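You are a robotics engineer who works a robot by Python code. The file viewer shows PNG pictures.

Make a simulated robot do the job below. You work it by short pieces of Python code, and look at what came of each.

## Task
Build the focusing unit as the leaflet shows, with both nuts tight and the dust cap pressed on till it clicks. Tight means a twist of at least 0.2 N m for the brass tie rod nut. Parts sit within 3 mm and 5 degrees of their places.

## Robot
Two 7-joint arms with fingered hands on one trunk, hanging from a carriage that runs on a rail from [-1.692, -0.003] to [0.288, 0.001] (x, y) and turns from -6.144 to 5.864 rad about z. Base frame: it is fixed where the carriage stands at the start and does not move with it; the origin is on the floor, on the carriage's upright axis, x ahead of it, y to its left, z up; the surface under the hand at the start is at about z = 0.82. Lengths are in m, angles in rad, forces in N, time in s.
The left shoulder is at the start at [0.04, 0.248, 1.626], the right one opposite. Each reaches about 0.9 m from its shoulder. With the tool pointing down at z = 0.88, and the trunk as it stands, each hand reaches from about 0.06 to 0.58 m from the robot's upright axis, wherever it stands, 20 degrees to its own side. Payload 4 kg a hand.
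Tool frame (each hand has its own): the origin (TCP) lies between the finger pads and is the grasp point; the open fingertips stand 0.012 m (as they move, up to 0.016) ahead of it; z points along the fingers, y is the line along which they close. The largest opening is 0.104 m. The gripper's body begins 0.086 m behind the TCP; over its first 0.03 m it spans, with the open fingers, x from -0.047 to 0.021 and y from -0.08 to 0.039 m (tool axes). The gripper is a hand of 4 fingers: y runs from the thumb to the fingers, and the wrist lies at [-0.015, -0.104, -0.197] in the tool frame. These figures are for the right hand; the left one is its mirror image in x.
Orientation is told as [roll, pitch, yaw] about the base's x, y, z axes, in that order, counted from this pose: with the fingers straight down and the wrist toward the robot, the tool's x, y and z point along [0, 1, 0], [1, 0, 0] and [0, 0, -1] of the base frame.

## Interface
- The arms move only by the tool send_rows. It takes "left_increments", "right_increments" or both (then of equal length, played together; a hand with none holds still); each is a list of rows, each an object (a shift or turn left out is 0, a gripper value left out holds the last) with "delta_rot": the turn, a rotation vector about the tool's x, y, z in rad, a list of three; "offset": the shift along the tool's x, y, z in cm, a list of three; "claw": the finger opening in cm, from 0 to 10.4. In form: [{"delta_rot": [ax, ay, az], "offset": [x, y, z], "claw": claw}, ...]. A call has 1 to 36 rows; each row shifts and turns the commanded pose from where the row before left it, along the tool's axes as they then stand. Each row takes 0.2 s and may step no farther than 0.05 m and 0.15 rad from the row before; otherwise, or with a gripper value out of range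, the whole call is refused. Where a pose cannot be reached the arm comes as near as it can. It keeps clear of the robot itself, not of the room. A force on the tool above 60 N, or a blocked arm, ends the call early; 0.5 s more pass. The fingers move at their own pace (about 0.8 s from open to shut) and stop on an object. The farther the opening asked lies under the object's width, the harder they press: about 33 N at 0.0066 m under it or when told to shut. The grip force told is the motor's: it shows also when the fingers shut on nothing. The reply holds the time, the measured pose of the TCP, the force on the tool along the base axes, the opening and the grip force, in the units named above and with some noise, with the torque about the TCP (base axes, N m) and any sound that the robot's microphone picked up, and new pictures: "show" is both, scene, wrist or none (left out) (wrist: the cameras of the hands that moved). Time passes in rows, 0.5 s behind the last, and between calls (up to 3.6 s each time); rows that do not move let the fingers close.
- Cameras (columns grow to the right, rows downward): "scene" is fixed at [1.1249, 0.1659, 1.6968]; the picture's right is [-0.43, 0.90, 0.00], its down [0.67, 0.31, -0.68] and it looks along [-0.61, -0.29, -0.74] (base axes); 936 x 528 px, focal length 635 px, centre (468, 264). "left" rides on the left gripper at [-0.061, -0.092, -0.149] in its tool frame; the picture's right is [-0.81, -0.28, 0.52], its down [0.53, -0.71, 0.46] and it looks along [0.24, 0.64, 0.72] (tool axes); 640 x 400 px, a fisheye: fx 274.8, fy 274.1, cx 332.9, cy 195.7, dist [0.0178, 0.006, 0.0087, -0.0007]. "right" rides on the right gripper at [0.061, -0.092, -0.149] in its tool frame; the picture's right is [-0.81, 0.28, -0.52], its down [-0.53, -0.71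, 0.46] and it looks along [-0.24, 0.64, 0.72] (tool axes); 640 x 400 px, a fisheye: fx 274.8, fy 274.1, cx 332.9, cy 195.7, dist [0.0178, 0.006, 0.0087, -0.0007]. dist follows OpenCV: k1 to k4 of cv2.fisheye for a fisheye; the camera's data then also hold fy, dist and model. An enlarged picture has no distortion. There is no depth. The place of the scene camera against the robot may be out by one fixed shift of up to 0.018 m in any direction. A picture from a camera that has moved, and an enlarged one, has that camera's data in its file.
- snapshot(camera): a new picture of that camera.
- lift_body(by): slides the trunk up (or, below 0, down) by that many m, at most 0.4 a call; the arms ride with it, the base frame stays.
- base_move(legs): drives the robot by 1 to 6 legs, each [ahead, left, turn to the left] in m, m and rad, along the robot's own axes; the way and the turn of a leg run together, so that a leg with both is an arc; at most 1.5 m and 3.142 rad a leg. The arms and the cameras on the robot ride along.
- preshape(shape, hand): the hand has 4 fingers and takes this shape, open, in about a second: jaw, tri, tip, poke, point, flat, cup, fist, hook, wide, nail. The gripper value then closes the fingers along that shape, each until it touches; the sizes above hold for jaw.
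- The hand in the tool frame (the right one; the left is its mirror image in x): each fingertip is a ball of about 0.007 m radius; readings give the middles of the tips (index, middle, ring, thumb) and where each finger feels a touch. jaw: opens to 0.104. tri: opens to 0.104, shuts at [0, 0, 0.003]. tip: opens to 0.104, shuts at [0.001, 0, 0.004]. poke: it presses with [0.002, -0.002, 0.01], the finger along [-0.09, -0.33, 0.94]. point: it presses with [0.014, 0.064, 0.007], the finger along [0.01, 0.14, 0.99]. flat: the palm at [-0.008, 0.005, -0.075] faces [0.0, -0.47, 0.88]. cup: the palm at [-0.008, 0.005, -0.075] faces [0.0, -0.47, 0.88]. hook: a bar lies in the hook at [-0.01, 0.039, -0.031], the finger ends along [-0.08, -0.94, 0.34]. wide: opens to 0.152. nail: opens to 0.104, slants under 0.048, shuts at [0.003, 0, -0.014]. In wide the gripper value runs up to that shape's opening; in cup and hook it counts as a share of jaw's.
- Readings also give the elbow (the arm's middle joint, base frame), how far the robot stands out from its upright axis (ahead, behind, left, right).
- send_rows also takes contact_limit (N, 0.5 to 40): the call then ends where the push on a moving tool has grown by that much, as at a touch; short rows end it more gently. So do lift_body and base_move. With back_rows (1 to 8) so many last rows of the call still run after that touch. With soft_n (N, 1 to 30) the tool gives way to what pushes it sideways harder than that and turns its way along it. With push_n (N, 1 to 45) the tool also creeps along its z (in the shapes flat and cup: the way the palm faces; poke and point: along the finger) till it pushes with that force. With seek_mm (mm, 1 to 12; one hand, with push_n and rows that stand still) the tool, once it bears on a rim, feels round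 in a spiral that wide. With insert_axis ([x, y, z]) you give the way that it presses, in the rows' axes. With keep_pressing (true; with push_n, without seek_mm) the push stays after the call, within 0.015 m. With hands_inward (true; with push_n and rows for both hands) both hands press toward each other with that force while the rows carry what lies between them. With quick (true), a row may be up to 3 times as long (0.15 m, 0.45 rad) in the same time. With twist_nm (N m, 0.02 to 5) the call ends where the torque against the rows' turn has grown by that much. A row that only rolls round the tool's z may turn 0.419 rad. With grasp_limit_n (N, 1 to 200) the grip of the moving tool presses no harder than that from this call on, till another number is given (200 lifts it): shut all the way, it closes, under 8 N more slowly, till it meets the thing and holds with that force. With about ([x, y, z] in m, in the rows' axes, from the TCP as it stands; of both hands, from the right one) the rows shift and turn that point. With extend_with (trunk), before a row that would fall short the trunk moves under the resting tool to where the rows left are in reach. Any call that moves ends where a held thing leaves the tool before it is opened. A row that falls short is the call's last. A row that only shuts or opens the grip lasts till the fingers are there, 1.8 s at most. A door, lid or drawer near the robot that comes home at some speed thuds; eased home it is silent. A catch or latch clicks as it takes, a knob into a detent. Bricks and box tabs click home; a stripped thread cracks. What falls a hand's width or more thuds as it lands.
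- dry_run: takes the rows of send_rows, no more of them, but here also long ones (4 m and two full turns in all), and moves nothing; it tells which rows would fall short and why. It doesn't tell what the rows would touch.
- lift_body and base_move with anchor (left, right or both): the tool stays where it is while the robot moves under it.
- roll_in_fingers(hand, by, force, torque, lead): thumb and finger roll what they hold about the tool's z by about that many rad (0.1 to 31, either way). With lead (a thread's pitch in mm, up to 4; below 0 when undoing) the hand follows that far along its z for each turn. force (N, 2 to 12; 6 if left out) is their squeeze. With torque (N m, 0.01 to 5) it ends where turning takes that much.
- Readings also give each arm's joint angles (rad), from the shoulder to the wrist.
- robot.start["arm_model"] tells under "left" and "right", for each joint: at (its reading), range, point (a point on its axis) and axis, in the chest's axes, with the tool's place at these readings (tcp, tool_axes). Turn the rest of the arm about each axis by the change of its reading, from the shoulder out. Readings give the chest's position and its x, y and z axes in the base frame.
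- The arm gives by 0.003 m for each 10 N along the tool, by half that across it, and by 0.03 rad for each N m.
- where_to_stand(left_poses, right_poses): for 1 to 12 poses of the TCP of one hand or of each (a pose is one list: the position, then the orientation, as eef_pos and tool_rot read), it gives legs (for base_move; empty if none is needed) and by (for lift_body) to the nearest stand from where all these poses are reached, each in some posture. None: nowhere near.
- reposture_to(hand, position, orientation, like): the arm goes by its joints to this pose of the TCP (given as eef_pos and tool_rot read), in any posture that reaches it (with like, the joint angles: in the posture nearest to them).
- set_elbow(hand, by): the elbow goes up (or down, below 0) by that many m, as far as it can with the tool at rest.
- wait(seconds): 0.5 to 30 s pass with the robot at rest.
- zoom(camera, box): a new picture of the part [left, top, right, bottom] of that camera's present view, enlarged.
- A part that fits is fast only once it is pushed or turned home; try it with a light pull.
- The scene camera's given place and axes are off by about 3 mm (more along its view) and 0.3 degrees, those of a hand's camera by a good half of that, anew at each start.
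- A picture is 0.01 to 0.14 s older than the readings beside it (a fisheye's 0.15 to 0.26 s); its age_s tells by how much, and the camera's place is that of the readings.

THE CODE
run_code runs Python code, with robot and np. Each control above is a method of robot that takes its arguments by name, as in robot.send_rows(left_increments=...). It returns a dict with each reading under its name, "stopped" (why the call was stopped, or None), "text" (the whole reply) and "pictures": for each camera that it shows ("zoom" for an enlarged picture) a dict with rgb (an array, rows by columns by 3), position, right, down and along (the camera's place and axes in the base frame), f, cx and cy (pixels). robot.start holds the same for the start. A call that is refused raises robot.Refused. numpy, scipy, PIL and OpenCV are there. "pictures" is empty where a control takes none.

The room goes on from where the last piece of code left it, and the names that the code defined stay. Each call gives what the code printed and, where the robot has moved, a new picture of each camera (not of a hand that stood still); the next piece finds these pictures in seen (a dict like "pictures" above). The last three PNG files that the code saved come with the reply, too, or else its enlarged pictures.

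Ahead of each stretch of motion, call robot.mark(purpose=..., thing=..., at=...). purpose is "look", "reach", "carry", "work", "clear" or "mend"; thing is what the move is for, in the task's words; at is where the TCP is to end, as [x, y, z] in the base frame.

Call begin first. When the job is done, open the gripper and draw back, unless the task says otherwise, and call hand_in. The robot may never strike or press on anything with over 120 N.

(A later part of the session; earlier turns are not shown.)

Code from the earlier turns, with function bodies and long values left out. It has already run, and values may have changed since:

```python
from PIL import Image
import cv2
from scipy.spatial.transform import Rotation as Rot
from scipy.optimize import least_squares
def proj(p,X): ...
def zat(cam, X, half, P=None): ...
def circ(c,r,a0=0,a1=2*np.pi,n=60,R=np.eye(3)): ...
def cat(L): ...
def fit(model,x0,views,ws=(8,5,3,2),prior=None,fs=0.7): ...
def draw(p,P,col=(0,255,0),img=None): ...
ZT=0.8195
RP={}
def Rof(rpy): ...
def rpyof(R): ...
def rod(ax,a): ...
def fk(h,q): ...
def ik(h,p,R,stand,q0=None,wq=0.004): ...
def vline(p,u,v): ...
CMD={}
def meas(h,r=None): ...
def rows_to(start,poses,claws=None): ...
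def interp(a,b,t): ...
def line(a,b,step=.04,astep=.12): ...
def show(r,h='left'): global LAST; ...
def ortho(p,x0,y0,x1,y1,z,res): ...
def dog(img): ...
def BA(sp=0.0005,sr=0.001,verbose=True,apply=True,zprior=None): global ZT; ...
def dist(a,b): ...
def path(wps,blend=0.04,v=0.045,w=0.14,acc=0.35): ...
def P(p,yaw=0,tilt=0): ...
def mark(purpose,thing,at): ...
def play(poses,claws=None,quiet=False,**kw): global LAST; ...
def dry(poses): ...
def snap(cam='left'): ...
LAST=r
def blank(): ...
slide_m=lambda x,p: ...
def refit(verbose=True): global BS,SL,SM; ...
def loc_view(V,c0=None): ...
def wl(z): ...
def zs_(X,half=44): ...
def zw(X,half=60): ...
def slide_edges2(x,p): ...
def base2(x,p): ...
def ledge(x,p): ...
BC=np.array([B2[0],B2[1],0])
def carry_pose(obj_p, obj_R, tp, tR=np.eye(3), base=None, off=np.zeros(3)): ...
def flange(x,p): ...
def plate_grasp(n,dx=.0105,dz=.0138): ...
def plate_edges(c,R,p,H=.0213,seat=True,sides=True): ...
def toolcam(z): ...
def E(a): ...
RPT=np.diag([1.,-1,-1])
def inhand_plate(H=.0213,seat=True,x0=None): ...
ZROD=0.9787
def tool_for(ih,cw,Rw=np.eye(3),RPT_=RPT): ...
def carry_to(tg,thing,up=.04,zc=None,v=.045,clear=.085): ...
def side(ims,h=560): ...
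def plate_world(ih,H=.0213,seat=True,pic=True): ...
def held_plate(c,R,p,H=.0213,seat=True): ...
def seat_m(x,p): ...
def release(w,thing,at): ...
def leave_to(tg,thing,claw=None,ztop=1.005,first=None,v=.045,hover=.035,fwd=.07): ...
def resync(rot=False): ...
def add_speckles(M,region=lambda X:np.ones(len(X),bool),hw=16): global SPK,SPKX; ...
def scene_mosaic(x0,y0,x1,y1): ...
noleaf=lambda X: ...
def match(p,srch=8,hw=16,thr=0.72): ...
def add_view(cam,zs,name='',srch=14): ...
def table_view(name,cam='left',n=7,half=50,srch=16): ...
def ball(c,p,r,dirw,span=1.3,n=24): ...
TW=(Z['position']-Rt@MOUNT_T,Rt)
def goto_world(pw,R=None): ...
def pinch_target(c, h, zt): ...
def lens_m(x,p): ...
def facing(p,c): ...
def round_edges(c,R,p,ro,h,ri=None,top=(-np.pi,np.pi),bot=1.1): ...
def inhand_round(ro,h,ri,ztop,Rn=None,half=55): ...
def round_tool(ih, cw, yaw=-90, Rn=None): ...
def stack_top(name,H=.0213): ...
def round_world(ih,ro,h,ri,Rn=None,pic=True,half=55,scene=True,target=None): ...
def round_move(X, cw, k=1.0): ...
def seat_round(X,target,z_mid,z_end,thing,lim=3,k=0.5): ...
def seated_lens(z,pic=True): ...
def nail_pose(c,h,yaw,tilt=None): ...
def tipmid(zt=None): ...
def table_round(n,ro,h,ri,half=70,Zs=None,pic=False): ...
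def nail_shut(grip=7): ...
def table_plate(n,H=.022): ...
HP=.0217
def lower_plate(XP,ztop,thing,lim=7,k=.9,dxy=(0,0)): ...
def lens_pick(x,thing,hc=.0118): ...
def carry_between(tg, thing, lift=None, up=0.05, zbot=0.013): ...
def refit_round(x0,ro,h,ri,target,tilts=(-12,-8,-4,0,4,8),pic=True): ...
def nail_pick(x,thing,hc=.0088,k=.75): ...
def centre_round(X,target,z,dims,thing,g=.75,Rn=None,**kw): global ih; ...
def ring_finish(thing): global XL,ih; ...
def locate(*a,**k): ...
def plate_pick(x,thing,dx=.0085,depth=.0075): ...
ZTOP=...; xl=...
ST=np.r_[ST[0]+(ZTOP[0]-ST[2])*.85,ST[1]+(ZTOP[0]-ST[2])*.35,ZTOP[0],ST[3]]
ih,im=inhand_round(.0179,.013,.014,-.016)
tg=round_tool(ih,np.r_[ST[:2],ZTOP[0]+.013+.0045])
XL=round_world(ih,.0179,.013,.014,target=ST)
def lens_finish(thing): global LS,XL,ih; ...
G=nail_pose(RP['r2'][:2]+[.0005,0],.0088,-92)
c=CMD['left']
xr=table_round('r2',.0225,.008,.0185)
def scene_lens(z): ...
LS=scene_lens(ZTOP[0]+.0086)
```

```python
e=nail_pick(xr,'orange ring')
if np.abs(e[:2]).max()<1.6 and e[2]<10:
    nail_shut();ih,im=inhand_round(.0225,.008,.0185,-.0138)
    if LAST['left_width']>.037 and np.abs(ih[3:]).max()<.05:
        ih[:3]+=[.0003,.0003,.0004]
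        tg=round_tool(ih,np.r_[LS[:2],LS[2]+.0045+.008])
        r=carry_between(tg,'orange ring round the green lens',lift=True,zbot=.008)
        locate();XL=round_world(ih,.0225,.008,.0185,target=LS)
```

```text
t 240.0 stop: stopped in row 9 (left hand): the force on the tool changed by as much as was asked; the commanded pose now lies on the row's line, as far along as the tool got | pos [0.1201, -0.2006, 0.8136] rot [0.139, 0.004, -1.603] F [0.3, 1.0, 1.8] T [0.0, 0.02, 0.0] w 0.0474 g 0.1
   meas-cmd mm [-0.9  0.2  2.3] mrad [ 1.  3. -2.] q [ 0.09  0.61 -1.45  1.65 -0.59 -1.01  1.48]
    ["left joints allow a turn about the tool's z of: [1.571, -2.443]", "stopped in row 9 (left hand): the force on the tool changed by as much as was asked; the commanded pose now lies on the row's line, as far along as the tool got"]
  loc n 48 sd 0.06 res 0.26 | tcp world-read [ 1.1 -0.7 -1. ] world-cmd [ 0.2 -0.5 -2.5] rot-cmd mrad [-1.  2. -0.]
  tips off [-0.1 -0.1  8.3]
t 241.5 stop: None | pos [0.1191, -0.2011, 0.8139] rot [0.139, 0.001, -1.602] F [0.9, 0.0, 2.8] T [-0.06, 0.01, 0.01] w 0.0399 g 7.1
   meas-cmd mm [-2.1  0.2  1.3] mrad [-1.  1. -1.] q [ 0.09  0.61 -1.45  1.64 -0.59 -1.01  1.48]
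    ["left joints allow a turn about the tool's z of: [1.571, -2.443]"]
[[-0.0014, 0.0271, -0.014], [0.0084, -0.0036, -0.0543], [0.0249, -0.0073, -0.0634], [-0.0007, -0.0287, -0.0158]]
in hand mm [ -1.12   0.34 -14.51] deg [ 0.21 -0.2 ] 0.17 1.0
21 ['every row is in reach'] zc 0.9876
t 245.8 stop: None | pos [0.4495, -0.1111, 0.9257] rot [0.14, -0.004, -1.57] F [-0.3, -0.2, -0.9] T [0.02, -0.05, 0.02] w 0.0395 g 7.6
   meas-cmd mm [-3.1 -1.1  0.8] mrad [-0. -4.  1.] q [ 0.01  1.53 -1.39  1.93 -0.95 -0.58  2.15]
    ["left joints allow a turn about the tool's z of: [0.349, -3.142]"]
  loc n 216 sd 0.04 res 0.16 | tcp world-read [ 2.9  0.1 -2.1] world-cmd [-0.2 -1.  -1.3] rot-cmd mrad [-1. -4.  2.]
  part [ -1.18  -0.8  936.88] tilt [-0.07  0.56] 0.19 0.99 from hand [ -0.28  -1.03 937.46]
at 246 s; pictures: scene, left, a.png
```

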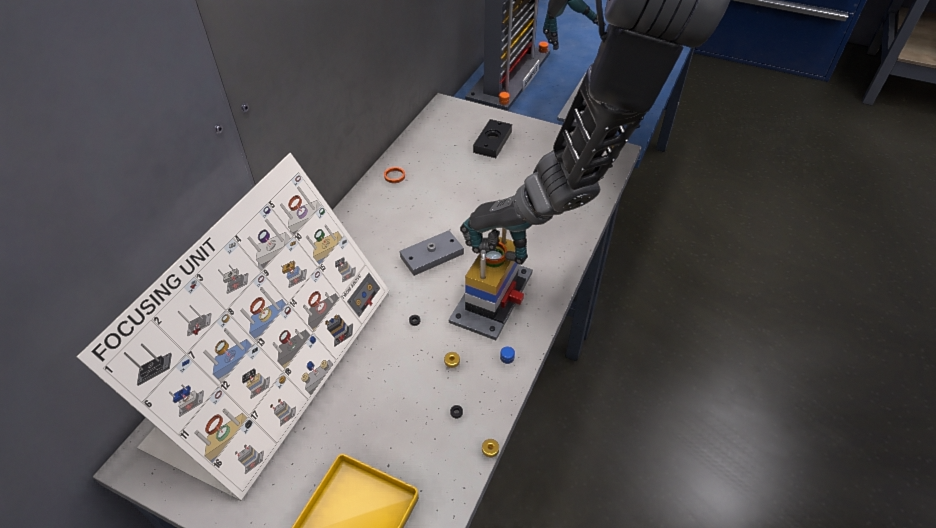

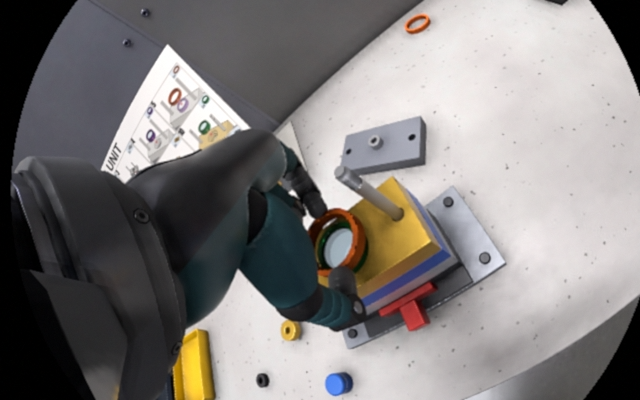

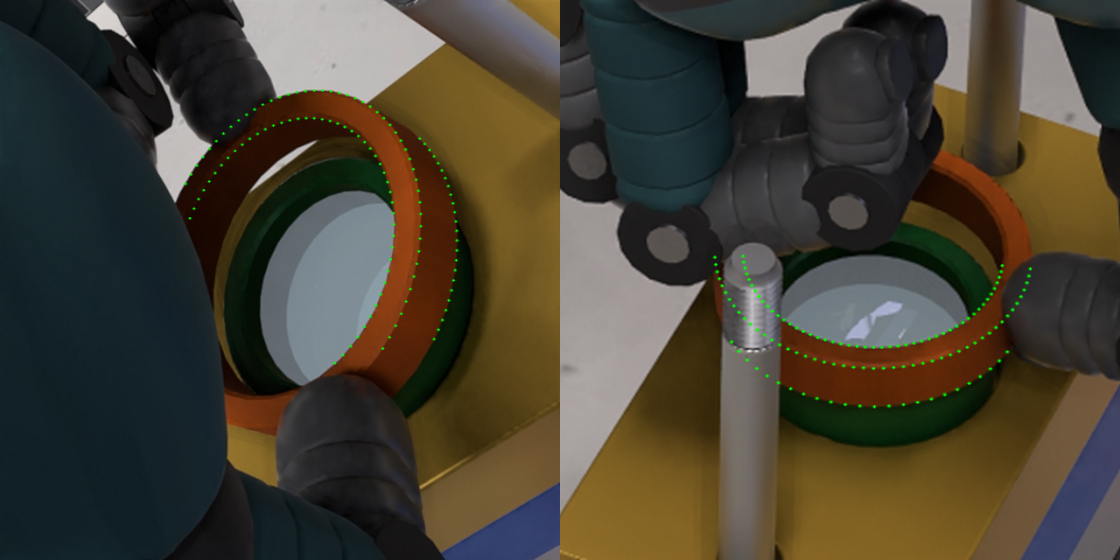

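```python
ring_finish('orange ring round the green lens')
```

```text
t 246.6 stop: None | pos [0.4522, -0.1101, 0.924] rot [0.14, -0.004, -1.57] F [0.6, -0.2, 0.0] T [-0.02, 0.02, 0.0] w 0.0396 g 7.0
   meas-cmd mm [-1.2  0.3  1.2] mrad [ 0.  5. -1.] q [ 0.01  1.53 -1.39  1.93 -0.96 -0.58  2.16]
    ["left joints allow a turn about the tool's z of: [0.349, -3.142]"]
  loc n 202 sd 0.05 res 0.17 | tcp world-read [ 1.1 -0.4 -1.5] world-cmd [-0.1 -0.2 -0.4] rot-cmd mrad [-1.  4. -0.]
  part [ -0.36  -0.33 935.75] tilt [-0.14  0.38] 0.17 0.98 from hand [ -0.33  -0.35 935.75]
t 249.0 stop: stopped in row 9 (left hand): the force on the tool changed by as much as was asked; the commanded pose now lies on the row's line, as far along as the tool got | pos [0.4518, -0.1083, 0.9138] rot [0.14, -0.002, -1.569] F [-0.1, -0.6, 1.1] T [0.03, 0.0, 0.01] w 0.0403 g 7.6
   meas-cmd mm [-1.8  2.   2.9] mrad [2. 4. 0.] q [ 0.01  1.5  -1.39  1.89 -0.97 -0.58  2.17]
    ["left joints allow a turn about the tool's z of: [0.349, -3.316]", "stopped in row 9 (left hand): the force on the tool changed by as much as was asked; the commanded pose now lies on the row's line, as far along as the tool got"]
  loc n 282 sd 0.04 res 0.24 | tcp world-read [ 1.8 -1.8 -1.4] world-cmd [ 0.   0.2 -2.4] rot-cmd mrad [-0.  3.  0.]
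  part [  0.62   0.11 926.46] tilt [-0.2   0.13] 0.2 0.98 from hand [ -0.03   0.11 925.69]
t 250.2 stop: None | pos [0.4529, -0.1091, 0.9148] rot [0.14, -0.002, -1.569] F [0.1, -1.7, 2.9] T [0.05, 0.07, 0.01] w 0.0485 g 0.0
   meas-cmd mm [-0.7  1.   2.4] mrad [ 2.  1. -0.] q [ 0.01  1.51 -1.39  1.9  -0.97 -0.58  2.16]
    ["left joints allow a turn about the tool's z of: [0.349, -3.316]"]
at 250 s; pictures: scene, left, a.png
```

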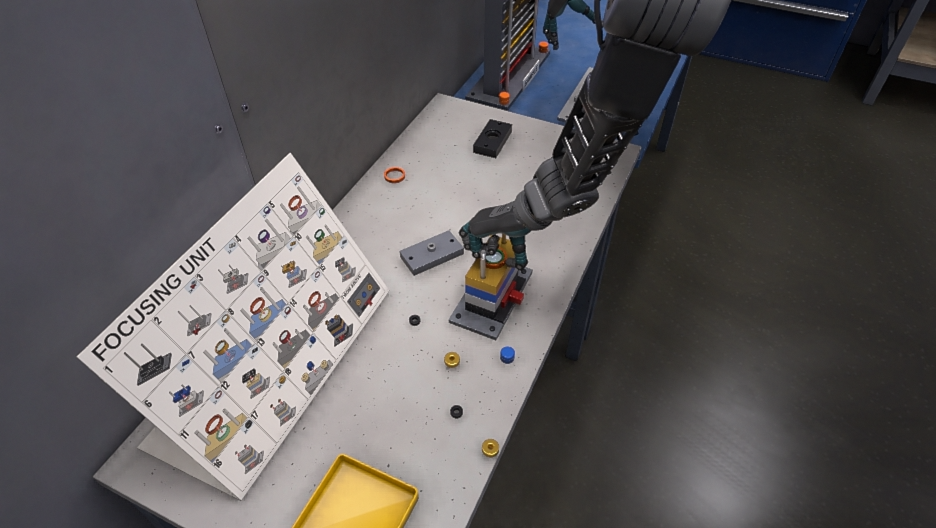

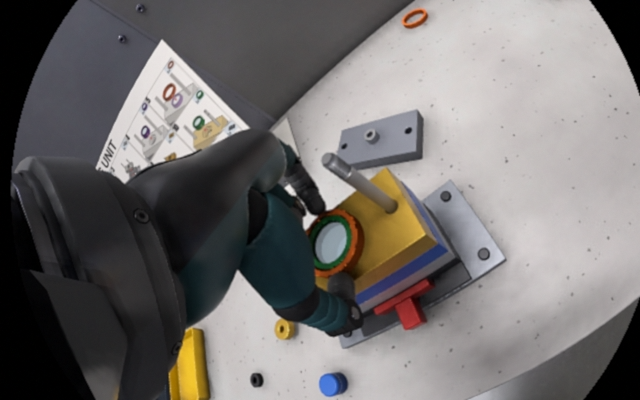

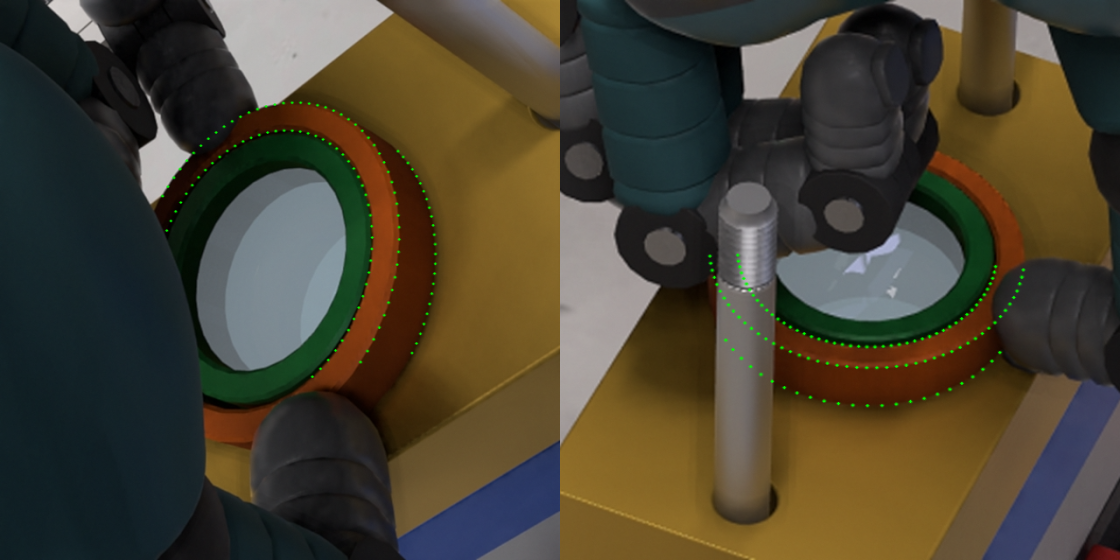

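```python
def leave_to(tg,thing,claw=None,ztop=1.005,v=.045,hover=.035,fwd=.07,soft=False):
    c=CMD['left'];hov=(tg[0]+[0,0,hover],tg[1]);pre=[]
    if soft: pre=[(c[0]+[0,0,.003],c[1]),(c[0]+[0,0,.010],c[1])];c=pre[-1]
    dv=hov[0][:2]-c[0][:2];L=np.linalg.norm(dv);u=dv/L
    zt=max(ztop,c[0][2]+.015)
    wps=[c,(np.r_[c[0][:2],zt+.012],c[1]),(np.r_[c[0][:2]+u*min(fwd+.04,L*.7),zt+.012],interp(c,hov,.2)[1]),(hov[0]+[0,0,.035],hov[1]),hov]
    ps=pre+path(wps,blend=[.014,.04,.03],v=v);ps+=[ps[-1]]
    dr=dry(ps);print(len(ps),dr)
    if dr!=['every row is in reach']: raise Exception('reach')
    mark('reach',thing,tg[0])
    return play(ps,claws=None if claw is None else [None if q[0][2]<zt and i<len(ps)/2 else claw for i,q in enumerate(ps)])
G=plate_grasp('black',dx=.0080,dz=.0143)
r=leave_to(G,'black lens plate',hover=.04,ztop=.98,soft=True)
r=robot.preshape(shape='jaw',hand='left');show(r)
locate();xb=table_plate('black')
side([zs_(BC+[0,0,.92],30)['rgb']],400)
```

```text
18 ['every row is in reach']
t 254.0 stop: None | pos [0.0195, -0.2916, 0.8732] rot [0.007, -0.002, -1.516] F [0.5, 0.6, 0.3] T [0.0, 0.0, 0.03] w 0.0485 g 0.1
   meas-cmd mm [-1.4  1.4  1. ] mrad [-2. -7. -1.] q [ 0.18  0.38 -1.36  1.65 -0.4  -1.11  1.37]
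    ["left joints allow a turn about the tool's z of: [1.571, -1.396]"]
t 254.9 stop: None | pos [0.0195, -0.2914, 0.8736] rot [0.005, -0.001, -1.515] F [-0.1, -0.5, 0.6] T [0.05, -0.01, -0.03] w 0.0963 g 0.0
  loc n 35 sd 0.11 res 0.19 | tcp world-read [ 1.3 -0.4 -2.4] world-cmd [-0.2  1.2 -1. ] rot-cmd mrad [-3. -6. -1.]
  table plate [ 0.58  0.2  21.64] 0.15 0.17 0.98
at 255 s; pictures: scene, left, a.png
```

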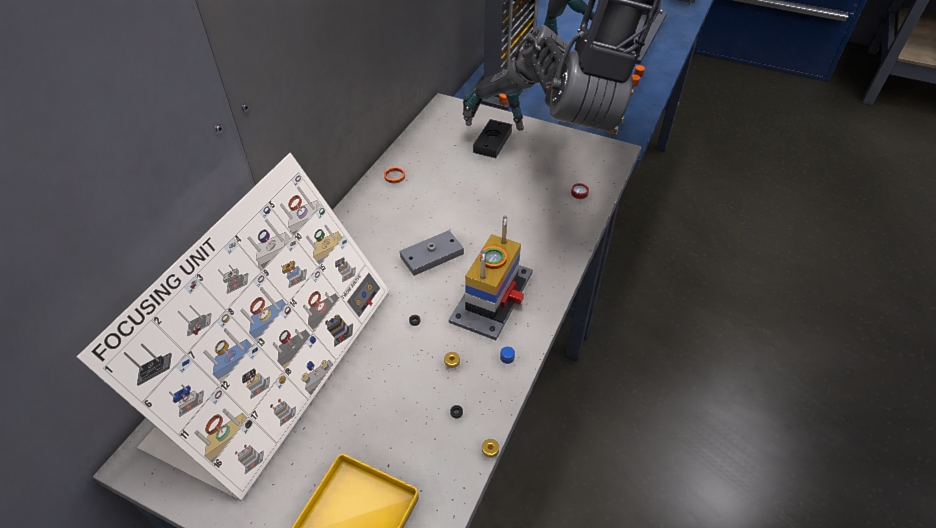

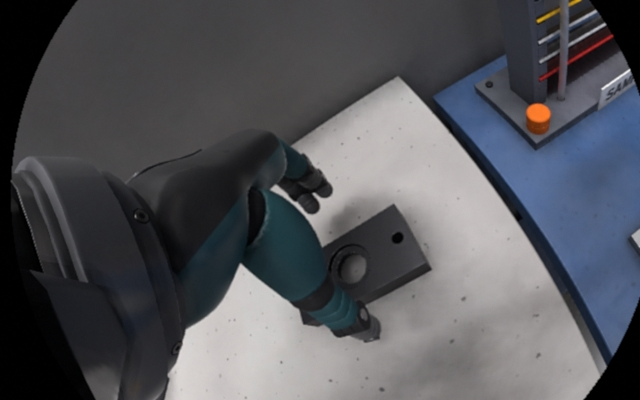

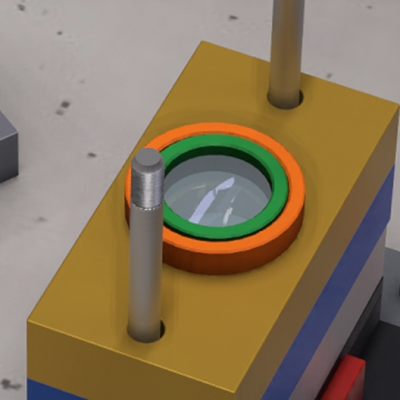

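```python
plate_pick(xb,'black lens plate')
ih,im=inhand_plate(H=HP,x0=[.0085,0,-.0075,0,0,0])
if np.abs(ih[:3]-[.0085,0,-.007]).max()<.003 and np.abs(ih[3:]).max()<.05:
    tg=tool_for(ih,BC+[0,0,ZROD+.007+HP])
    r=carry_to(tg,'black lens plate',up=.06,zc=tg[0][2]+.012)
    locate();XP=plate_world(ih,H=HP)
else: side([im])
```

```text
['every row is in reach']
t 256.5 stop: None | pos [0.0186, -0.292, 0.8353] rot [-0.007, 0.002, -1.5] F [-0.1, 0.2, -0.5] T [-0.03, -0.02, 0.01] w 0.069 g 0.1
   meas-cmd mm [-2.4  0.8  3.2] mrad [2. 7. 2.] q [ 0.17  0.34 -1.37  1.5  -0.44 -1.02  1.44]
    ["left joints allow a turn about the tool's z of: [1.571, -1.222]"]
t 258.0 stop: None | pos [0.019, -0.2919, 0.8352] rot [-0.005, 0.002, -1.502] F [0.4, -0.5, 1.0] T [0.04, 0.02, -0.04] w 0.0452 g 30.4
   meas-cmd mm [-2.   0.9  3.1] mrad [2. 5. 0.] q [ 0.17  0.34 -1.37  1.5  -0.44 -1.02  1.44]
    ["left joints allow a turn about the tool's z of: [1.571, -1.222]"]
[[-0.0048, 0.0315, 0.0032], [0.0106, 0.0315, 0.004], [0.0281, 0.0314, -0.0005], [-0.0015, -0.0328, 0.0027]]
in hand mm [ 9.01  0.25 -6.99] deg [ 0.11 -0.2   0.8 ] 0.09 0.93
16 ['every row is in reach']
t 261.5 stop: None | pos [0.4318, -0.1129, 1.0026] rot [-0.015, 0.001, -1.592] F [-12.1, -2.7, 2.5] T [-0.07, -0.01, -0.11] w 0.0432 g 29.7
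   meas-cmd mm [-9.2 -2.8  2.2] mrad [ 3. 12. -7.] q [ 0.05  1.78 -1.39  2.13 -1.13 -0.44  2.45]
    ["left joints allow a turn about the tool's z of: [0.175, -2.269]"]
  loc n 257 sd 0.06 res 0.15 | tcp world-read [ 1.5 -1.3 -0.7] world-cmd [-7.7 -4.1  1.4] rot-cmd mrad [ 0. 13. -5.]
 wrist only [  -7.27   -8.69 1002.61] [ 1.12 -7.46  2.95] 0.12 0.79
 both       [  -7.15   -9.21 1001.58] [ 1.56 -6.95  2.95] 0.13 0.87 tcp world-cmd [0. 0. 0.]
at 261 s; pictures: scene, left, a.png
```

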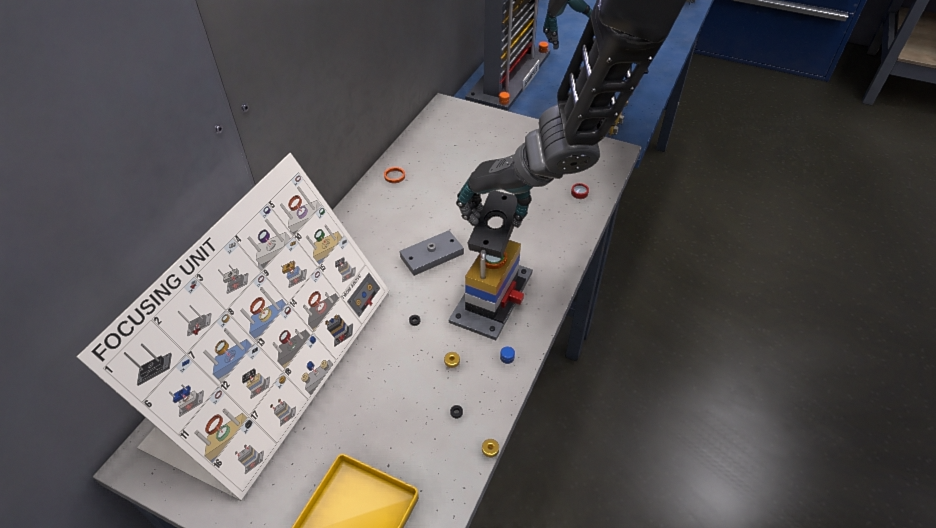

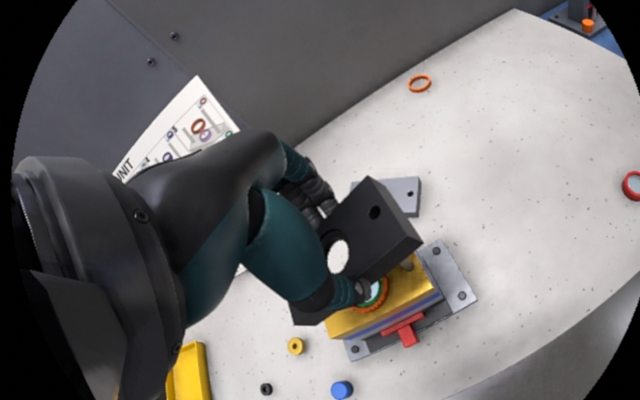

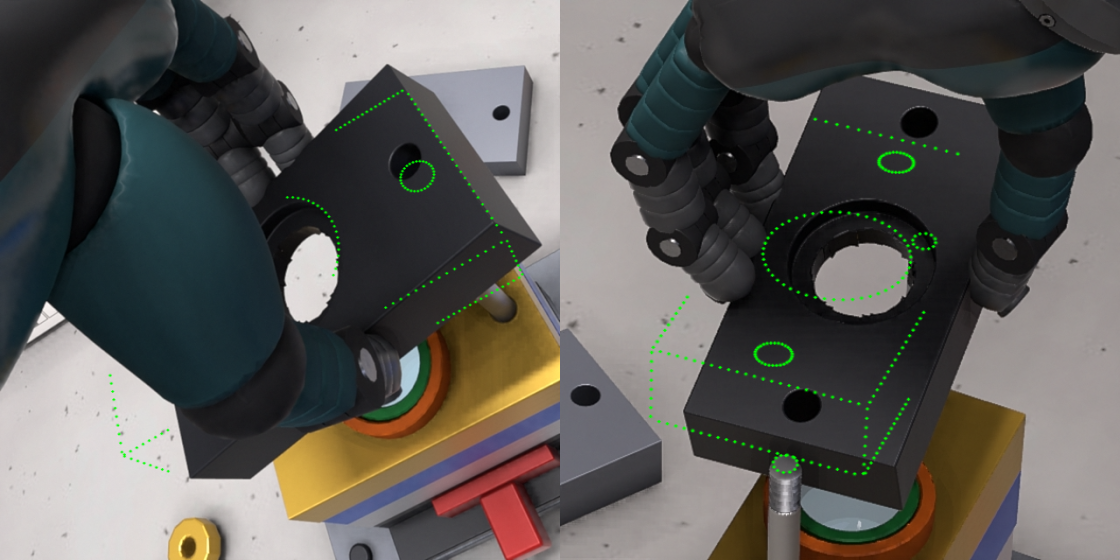

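```python
print(LAST['text'])
Zs=zs_(BC+[0,0,.99],36);Zw=zw(TW[0]+TW[1]@[.004,0,-.005],95)
def up2(Z,g=.6): return (255*(Z['rgb']/255.)**g).astype(np.uint8)
Image.fromarray(np.hstack([cv2.resize(up2(Zw),(800,800),interpolation=cv2.INTER_CUBIC),cv2.resize(up2(Zs)[:,204:732],(800,800),interpolation=cv2.INTER_CUBIC)])).save('a.png')
```

```text
time_s: 261.5
left_eef_pos: [0.4318, -0.1129, 1.0026]
left_tool_rot: [-0.015, 0.001, -1.592]
left_force: [-12.1, -2.7, 2.5]
left_torque: [-0.07, -0.01, -0.11]
left_width: 0.0432
left_gripper_force: 29.7
left_shape: jaw
left_fingertips: [[-0.0059, 0.0326, 0.0037], [0.0106, 0.0315, 0.004], [0.0263, 0.0271, -0.0009], [-0.0038, -0.0324, 0.0029]]
left_touch: [[-0.0058, 0.029, 0.0046], [0.01, 0.0283, 0.0045], [0.0236, 0.0267, 0.0067], [-0.0042, -0.0264, 0.0031]]
left_joint angles: [0.052, 1.78, -1.388, 2.131, -1.133, -0.442, 2.449]
left_elbow: [0.5266, 0.0836, 1.5306]
right_eef_pos: [-0.2728, -0.2066, 0.9592]
right_tool_rot: [-0.112, 0.545, -1.296]
right_force: [0.6, -0.5, 0.7]
right_torque: [-0.02, -0.01, 0.05]
right_width: 0.104
right_gripper_force: 0.0
right_shape: jaw
right_fingertips: [[0.0062, 0.0571, 0.0028], [-0.0115, 0.0587, 0.0048], [-0.0282, 0.0584, 0.0002], [0.0002, -0.059, 0.0024]]
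right_joint angles: [-0.85, 0.147, -0.003, 2.29, 0.0, -1.339, 0.007]
right_elbow: [-0.3696, 0.1092, 1.2588]
left joints allow a turn about the tool's z of: [0.175, -2.269]
trunk travel left (down, up): [-0.616, 0.147]
robot x, y, heading: [-0.0435, -0.0002, -1.344]
stands out: [0.284, 0.251, 0.636, 0.353]
chest position: [-0.0413, -0.0005, 1.4934]
chest axes: [[0.2234, -0.9747, 0.0], [0.9747, 0.2234, -0.0016], [0.0015, 0.0004, 1.0]]
at 261 s; pictures: a.png
```

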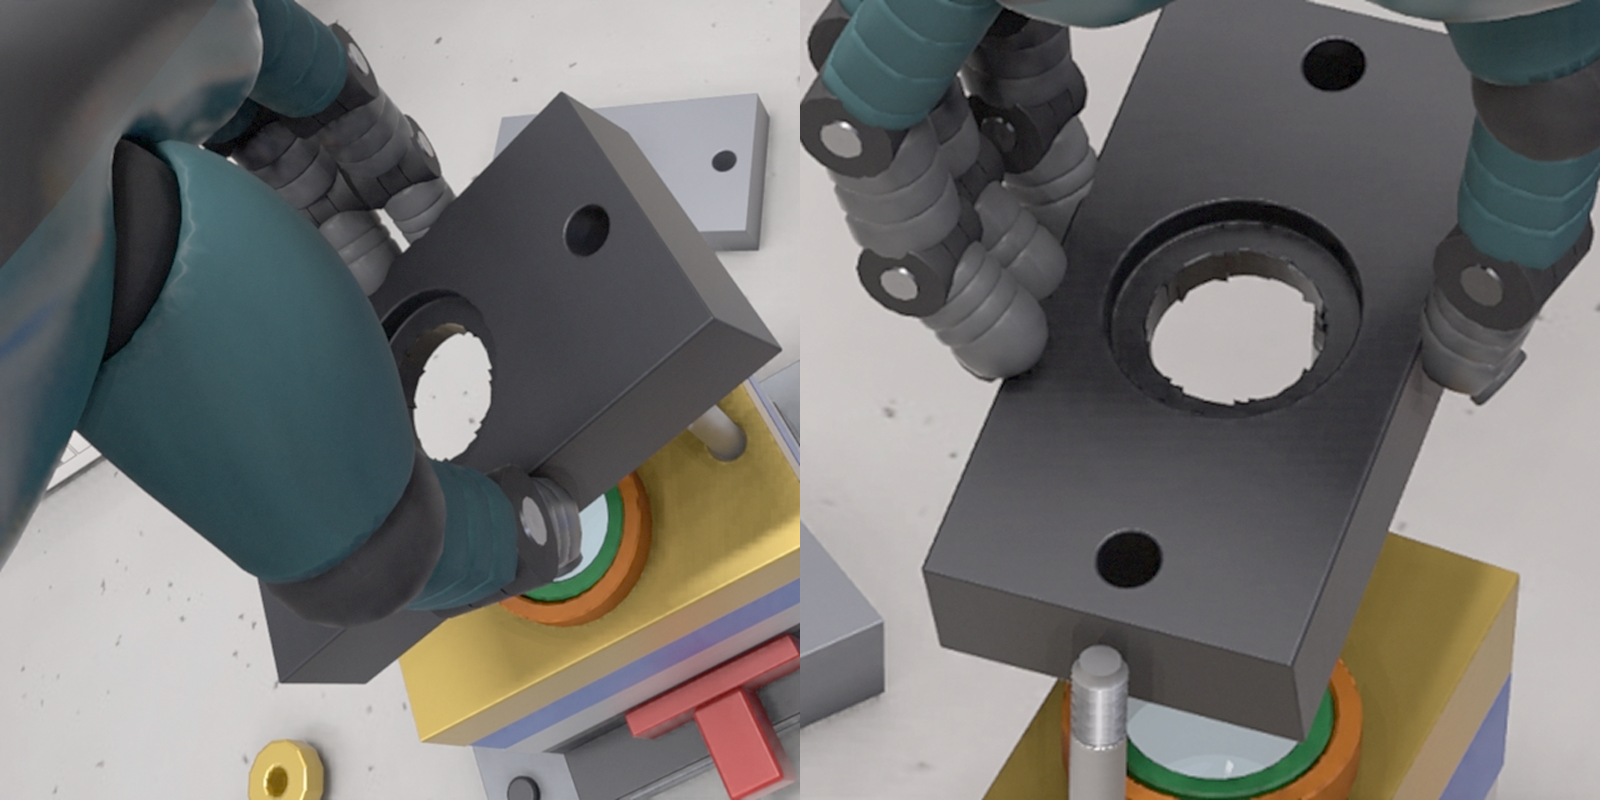

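```python
a_,b_=.054,.02785
ob=[(Zw,[-a_,-b_,0],562,93),(Zw,[-a_,b_,0],713,318),(Zw,[-a_,b_,-HP],781,348),(Zw,[a_,b_,0],279,682),(Zw,[a_,b_,-HP],366,683),(Zw,[-.044,0,0],587,229),
(Zs,[a_,-b_,0],924,568),(Zs,[a_,b_,0],1292,665),(Zs,[a_,-b_,-HP],941,646),(Zs,[a_,b_,-HP],1302,740),(Zs,[.044,0,0],1129,558),(Zs,[-.044,0,0],1333,64)]
def f(x):
    r=[]
    for Z,q,u,v in ob:
        uv=np.array([u,v])*.8 if Z is Zw else np.array([(u-800)*.66+204,v*.66])
        r+=list(proj(Z,x[:3]+E(x[3:])@q)[0]-uv)
    return r
s=least_squares(f,np.r_[BC[:2],1.0,0,.3,0]);XP=s.x;print((XP[:3]-BC)*1000,np.degrees(XP[3:]),np.abs(s.fun).max())
Rp=E(XP[3:])
ih=np.r_[TW[1].T@(XP[:3]-TW[0]),Rot.from_matrix(RPT.T@TW[1].T@Rp).as_euler('xyz')];print('in hand',ih[:3]*1000,np.degrees(ih[3:]))
for t in LAST['left_touch']: print('touch in plate',(Rp.T@(TW[0]+TW[1]@t-XP[:3])*1000).round(1))
for s_ in (1,-1): print('rod tip in plate',(Rp.T@(BC+[s_*.044,0,ZROD]-XP[:3])*1000).round(1))
print('low edge z',[(XP[:3]+Rp@[a_,y,-HP])[2] for y in (-b_,b_)])
blank()
```

```text
[  -9.4763   -4.0677 1000.3272] [ 2.7083 14.8488  3.8401] 4.5311721207875735
in hand [7.2788 0.1515 1.4371] [ 2.7445 13.8989  4.9499]
touch in plate [-14.3 -27.9  -5.5]
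touch in plate [  1.  -28.4  -1.5]
touch in plate [ 14.8 -27.9  -0.4]
touch in plate [-8.5 27.2 -5.1]
rod tip in plate [57.4  0.1 -7.2]
rod tip in plate [-27.5   5.  -29.9]
low edge z [np.float64(0.9642647972574501), np.float64(0.9668088144097945)]
at 261 s; pictures: a.png
```

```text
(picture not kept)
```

```python
A=(TW[0].copy(),CMD['left'][1].copy())
CMD['left']=(A[0]+[.0077,.0041,-.0014],Rot.from_rotvec([0,-.013,.005]).as_matrix()@A[1])
fin=carry_pose(XP[:3],E(XP[3:]),BC+[0,0,ZROD+.014+HP],base=A);print(fin[0],np.degrees(rpyof(fin[1])))
w1=(A[0]+[.002,.002,0],A[1]);w2=(A[0]+[-.003,0,.002],A[1]);w3=(A[0]+[-.004,0,.011],A[1]);w4=(A[0]+[-.004,0,.021],A[1])
ps=[w1,w2,w3,w4]+line(w4,fin,step=.01,astep=.06)+[fin];print(len(ps),dry(ps))
mark('mend','black lens plate, tipped in the grip',fin[0])
r=play(ps);print(r['left_fingertips'],r.get('left_touch'))
locate()
ih0=ih.copy()
def inhand_plate(H=.0213,seat=True,x0=None,ws=(20,14,10,6,4,3,2),pr=.04):
    p,R=meas('left');Z=toolcam(zat('left',p+R@[.004,0,-.005],95))
    m=lambda x,p:held_plate(x[:3],RPT@E(x[3:]),p,H,seat)
    x,e,f=fit(m,x0,[Z],ws=ws,prior=[.003]*3+[pr]*3)
    print('in hand mm',(x[:3]*1000).round(2),'deg',np.degrees(x[3:]).round(2),round(e,2),round(f,2));return x,draw(Z,m(x,Z)[0])
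ih,im=inhand_plate(HP,x0=ih0,pr=.1)
XP=plate_world(ih,H=HP)
```

```text
[ 0.4426 -0.1097  1.014 ] [ 14.079   -1.5472 -94.8064]
10 ['every row is in reach']
t 263.7 stop: None | pos [0.4417, -0.11, 1.0129] rot [0.235, -0.02, -1.653] F [0.0, 0.8, -2.6] T [-0.02, 0.05, 0.04] w 0.0427 g 30.1
   meas-cmd mm [-0.9 -0.3 -1.1] mrad [ 8. 10.  1.] q [-0.01  1.78 -1.38  2.23 -0.91 -0.68  2.01]
    ["left joints allow a turn about the tool's z of: [0.524, -2.094]"]
[[-0.0068, 0.0316, 0.0035], [0.0106, 0.0315, 0.004], [0.0267, 0.0294, -0.0001], [-0.0002, -0.0325, 0.0035]] [[-0.006, 0.0279, 0.0044], [0.0108, 0.0285, 0.004], [0.028, 0.0278, 0.0077], [0.0006, -0.0285, 0.0032]]
  loc n 274 sd 0.05 res 0.18 | tcp world-read [ 0.6 -0.3 -0.6] world-cmd [-0.4 -0.6 -1.7] rot-cmd mrad [ 5. 12.  3.]
in hand mm [9.83 1.21 2.56] deg [ 1.62 15.7   0.09] 0.15 0.93
 wrist only [   2.28   -1.91 1012.1 ] [ 0.38  2.34 -4.57] 0.09 0.94
 both       [   2.18   -1.82 1012.2 ] [ 0.58  2.45 -4.59] 0.27 0.93 tcp world-cmd [0. 0. 0.]
at 264 s; pictures: scene, left, a.png
```

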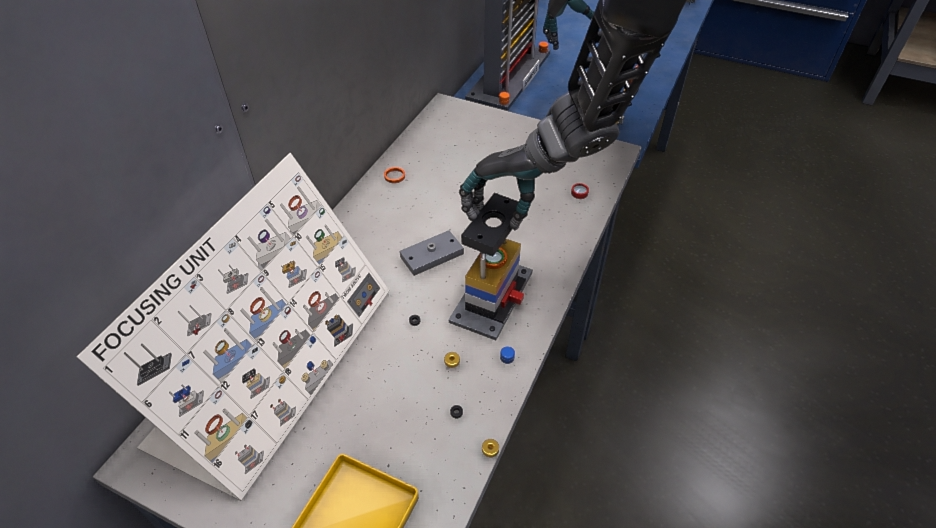

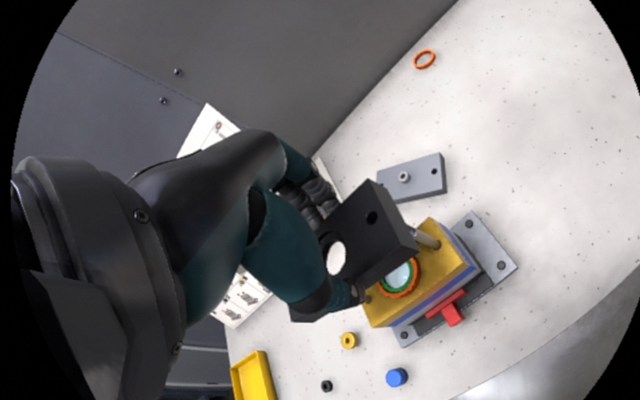

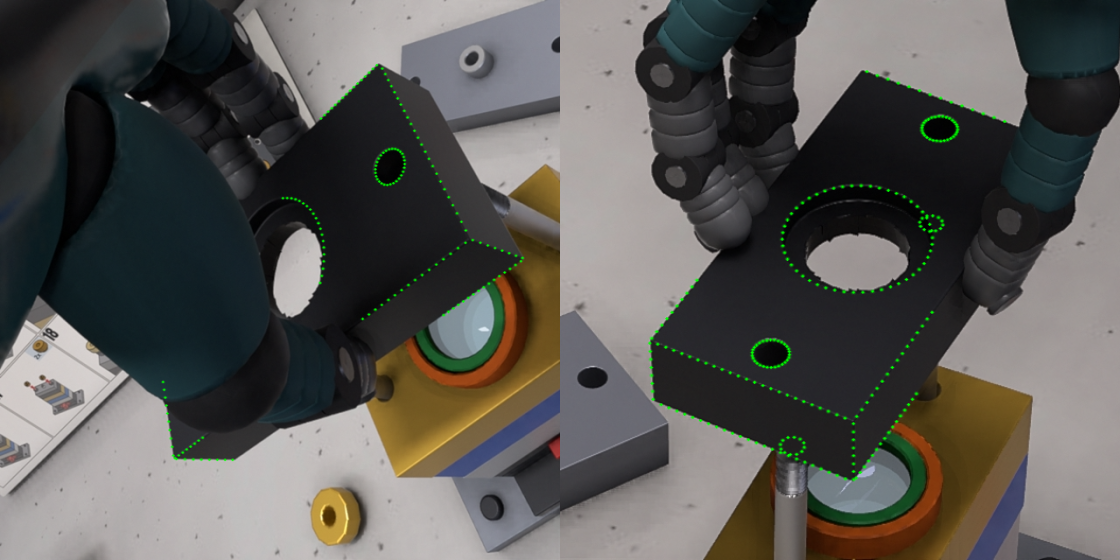

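```python
tg=carry_pose(XP[:3],E(XP[3:]),BC+[0.0002,0,ZROD+.003+HP]);print(tg[0],np.degrees(rpyof(tg[1])))
mark('mend','black lens plate onto the rods',tg[0])
r=play([interp(CMD['left'],tg,.35),interp(CMD['left'],tg,.75),tg,tg]);print(r['left_fingertips'],r.get('left_touch'))
locate();ih,im=inhand_plate(HP,x0=ih,pr=.1);XP=plate_world(ih,H=HP)
```

```text
[ 0.4402 -0.1093  1.003 ] [ 15.8345  -1.8783 -90.0736]
t 264.6 stop: None | pos [0.4391, -0.108, 1.0047] rot [0.282, -0.032, -1.576] F [0.3, 0.2, -3.7] T [0.02, 0.03, 0.01] w 0.0428 g 30.3
   meas-cmd mm [-1.1  1.3  1.7] mrad [ 1. -6. -4.] q [-0.02  1.72 -1.38  2.23 -0.82 -0.8   1.94]
    ["left joints allow a turn about the tool's z of: [4.363, -2.269]"]
[[-0.0053, 0.032, 0.0043], [0.0106, 0.0315, 0.004], [0.028, 0.0267, -0.0003], [-0.001, -0.0324, 0.0024]] [[-0.0053, 0.0292, 0.0035], [0.0107, 0.0277, 0.0043], [0.0281, 0.0264, 0.007], [-0.0023, -0.028, 0.0036]]
  loc n 130 sd 0.18 res 0.13 | tcp world-read [ 3.2 -1.9 -0.2] world-cmd [ 2.1 -0.6  1.5] rot-cmd mrad [  0.   3. -14.]
in hand mm [9.02 0.72 2.58] deg [ 1.65 15.42  3.2 ] 0.13 0.96
 wrist only [   1.66   -0.32 1004.5 ] [-1.1  -0.17  2.24] 0.12 0.97
 both       [   1.87    0.59 1004.45] [-1.53 -0.38  3.47] 0.39 0.85 tcp world-cmd [0. 0. 0.]
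at 265 s; pictures: scene, left, a.png
```

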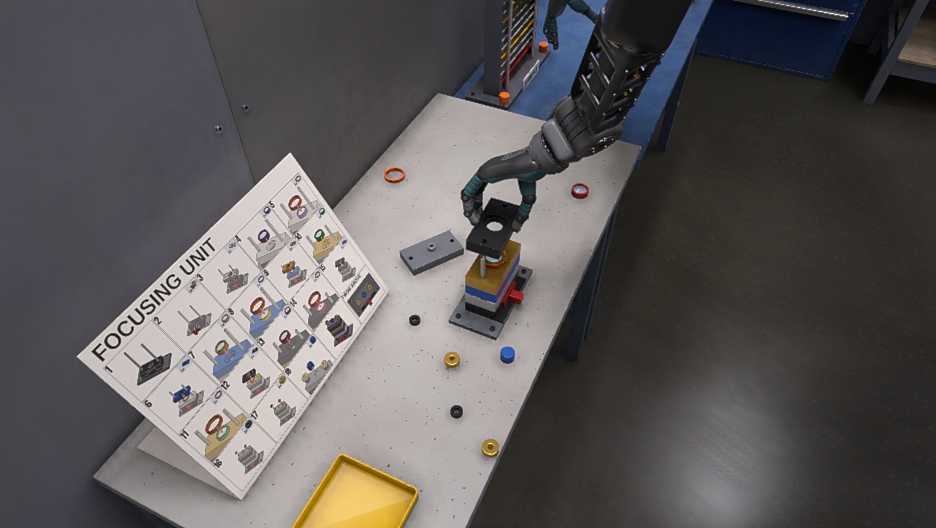

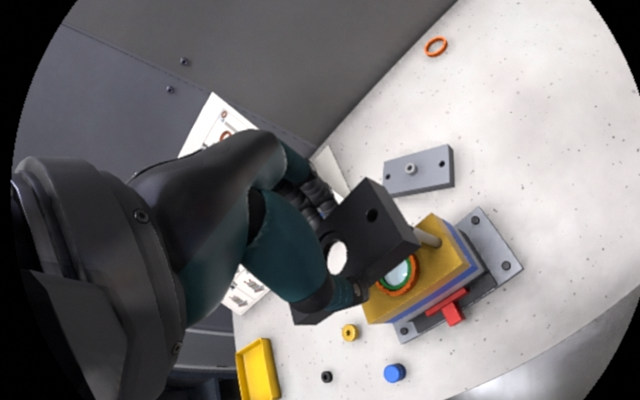

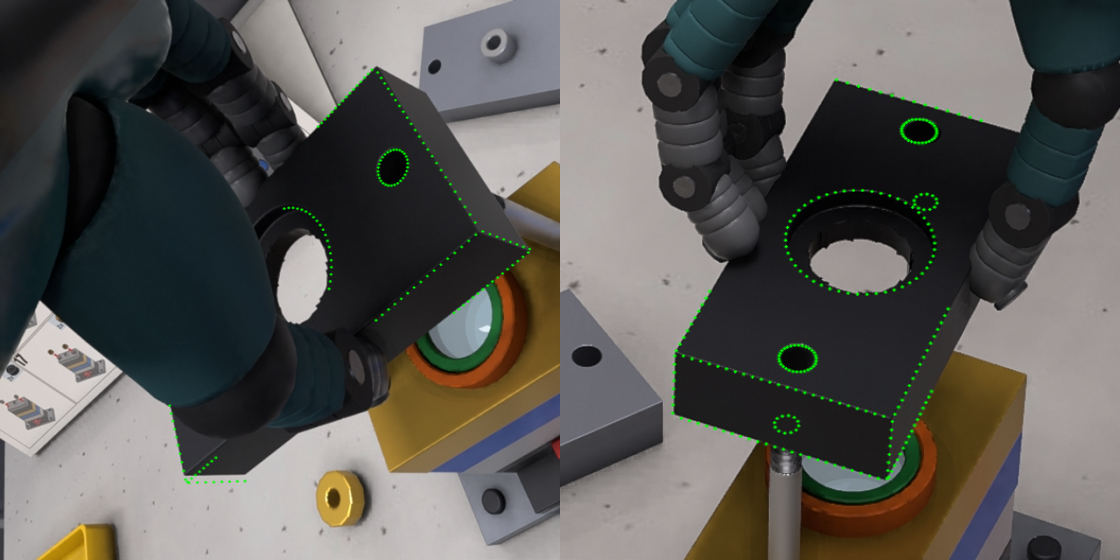

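```python
r=robot.wait(seconds=.5);show(r);print(r['left_fingertips'],r.get('left_touch'))
locate();ih,im=inhand_plate(HP,x0=ih,pr=.1);XP=plate_world(ih,H=HP)
```

```text
t 265.1 stop: None | pos [0.4392, -0.1079, 1.0049] rot [0.282, -0.032, -1.576] F [-1.4, 0.0, -2.4] T [0.01, 0.04, 0.01] w 0.0429 g 30.3
[[-0.0053, 0.032, 0.0043], [0.0106, 0.0315, 0.004], [0.0283, 0.0287, -0.0001], [-0.001, -0.0324, 0.0024]] [[-0.0048, 0.0294, 0.0045], [0.0114, 0.0276, 0.004], [0.0293, 0.0274, 0.0075], [-0.0007, -0.0279, 0.0031]]
  loc n 261 sd 0.05 res 0.14 | tcp world-read [ 2.5 -1.2 -1.9] world-cmd [-0.6  0.8 -1.5] rot-cmd mrad [-1. -7. 11.]
in hand mm [9.1  0.84 2.44] deg [ 1.86 15.46  3.06] 0.09 0.98
 wrist only [   1.07    0.44 1003.25] [-0.85 -0.53  2.72] 0.1 0.99
 both       [   0.86    0.74 1003.56] [-0.92 -0.39  2.72] 0.24 0.97 tcp world-cmd [0. 0. 0.]
at 265 s; pictures: scene, a.png
```

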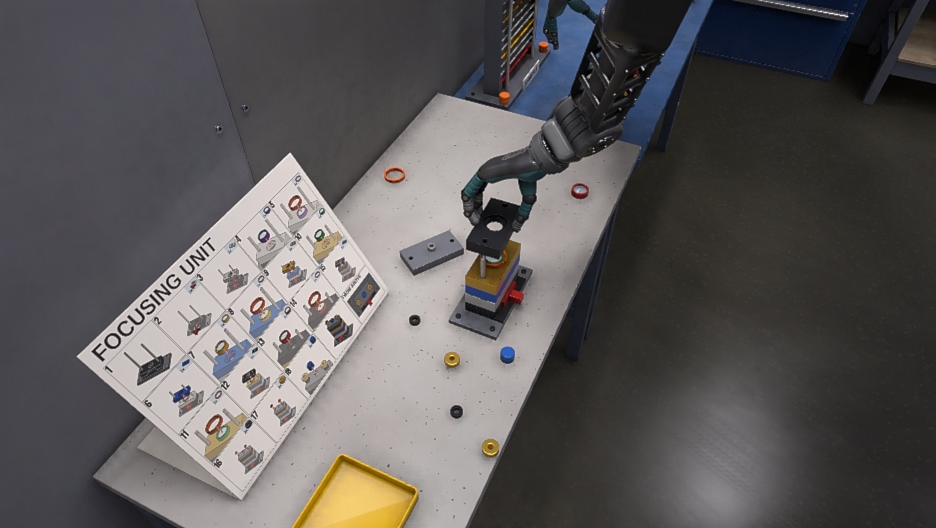

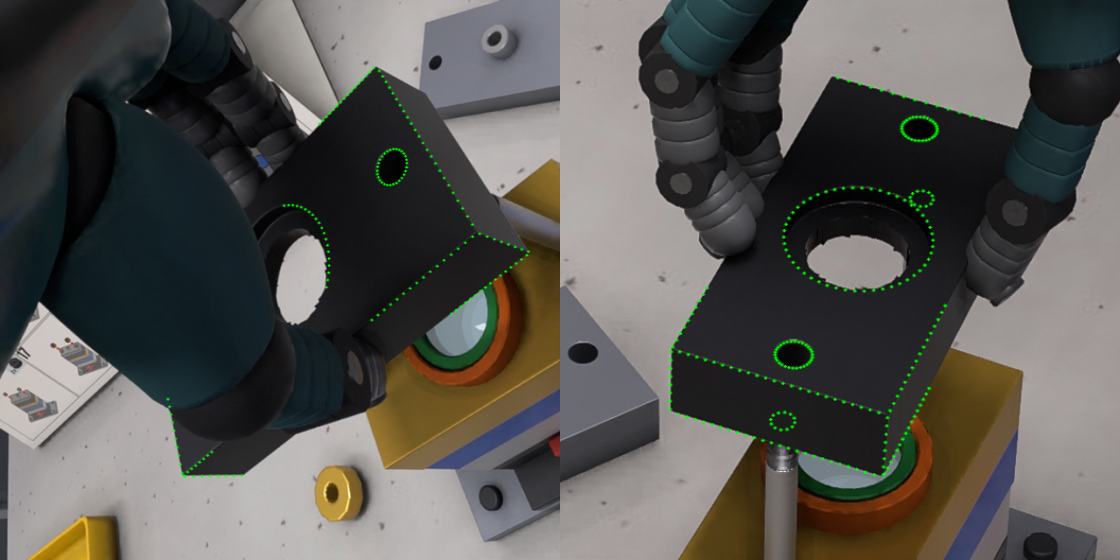

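```python
a=carry_pose(XP[:3],E(XP[3:]),np.r_[BC[:2]+[.0002,.0001],XP[2]-.0005]);a=interp(CMD['left'],a,.92)
b=(a[0]+[0,0,ZTOP[0]+.022-(XP[2]-.0005)-.002],a[1])
ps=[interp(CMD['left'],a,.5),a,a]+line(a,b,step=.004);print(len(ps),dry(ps))
mark('carry','black lens plate down the rods',b[0])
r=play(ps,contact_limit=6);print(r['left_fingertips'],r.get('left_touch'))
if r['stopped']: CMD['left']=(np.r_[b[0][:2],meas('left')[0][2]-.0015],b[1])
locate();ih,im=inhand_plate(HP,x0=ih,pr=.1);XP=plate_world(ih,H=HP)
```

```text
20 ['every row is in reach']
t 269.6 stop: None | pos [0.4396, -0.1078, 0.9408] rot [0.277, -0.024, -1.618] F [-1.6, 0.6, 2.3] T [0.14, -0.05, 0.01] w 0.0407 g 30.3
   meas-cmd mm [-1.5  1.5  3.5] mrad [-6. -2.  0.] q [-0.03  1.54 -1.38  2.03 -0.88 -0.75  1.94]
    ["left joints allow a turn about the tool's z of: [0.698, -4.014]"]
[[-0.0056, 0.0295, 0.0043], [0.0111, 0.03, 0.0043], [0.0276, 0.0274, 0.0], [0.0001, -0.0293, 0.0031]] [[-0.0049, 0.0278, 0.0033], [0.0106, 0.0281, 0.0032], [0.0253, 0.0273, 0.007], [-0.0003, -0.0274, 0.002]]
  loc n 215 sd 0.04 res 0.16 | tcp world-read [ 1.1 -1.7 -1.8] world-cmd [-0.4 -0.2  1.8] rot-cmd mrad [-7. -1.  1.]
in hand mm [9.73 0.86 2.53] deg [ 1.61 15.29  2.69] 0.37 0.92
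 wrist only [  0.57  -0.34 939.45] [ 0.   -0.15 -0.11] 0.13 0.89
 both       [  0.48   0.26 939.71] [-0.23 -0.11  0.33] 0.42 0.95 tcp world-cmd [0. 0. 0.]
at 270 s; pictures: scene, left, a.png
```

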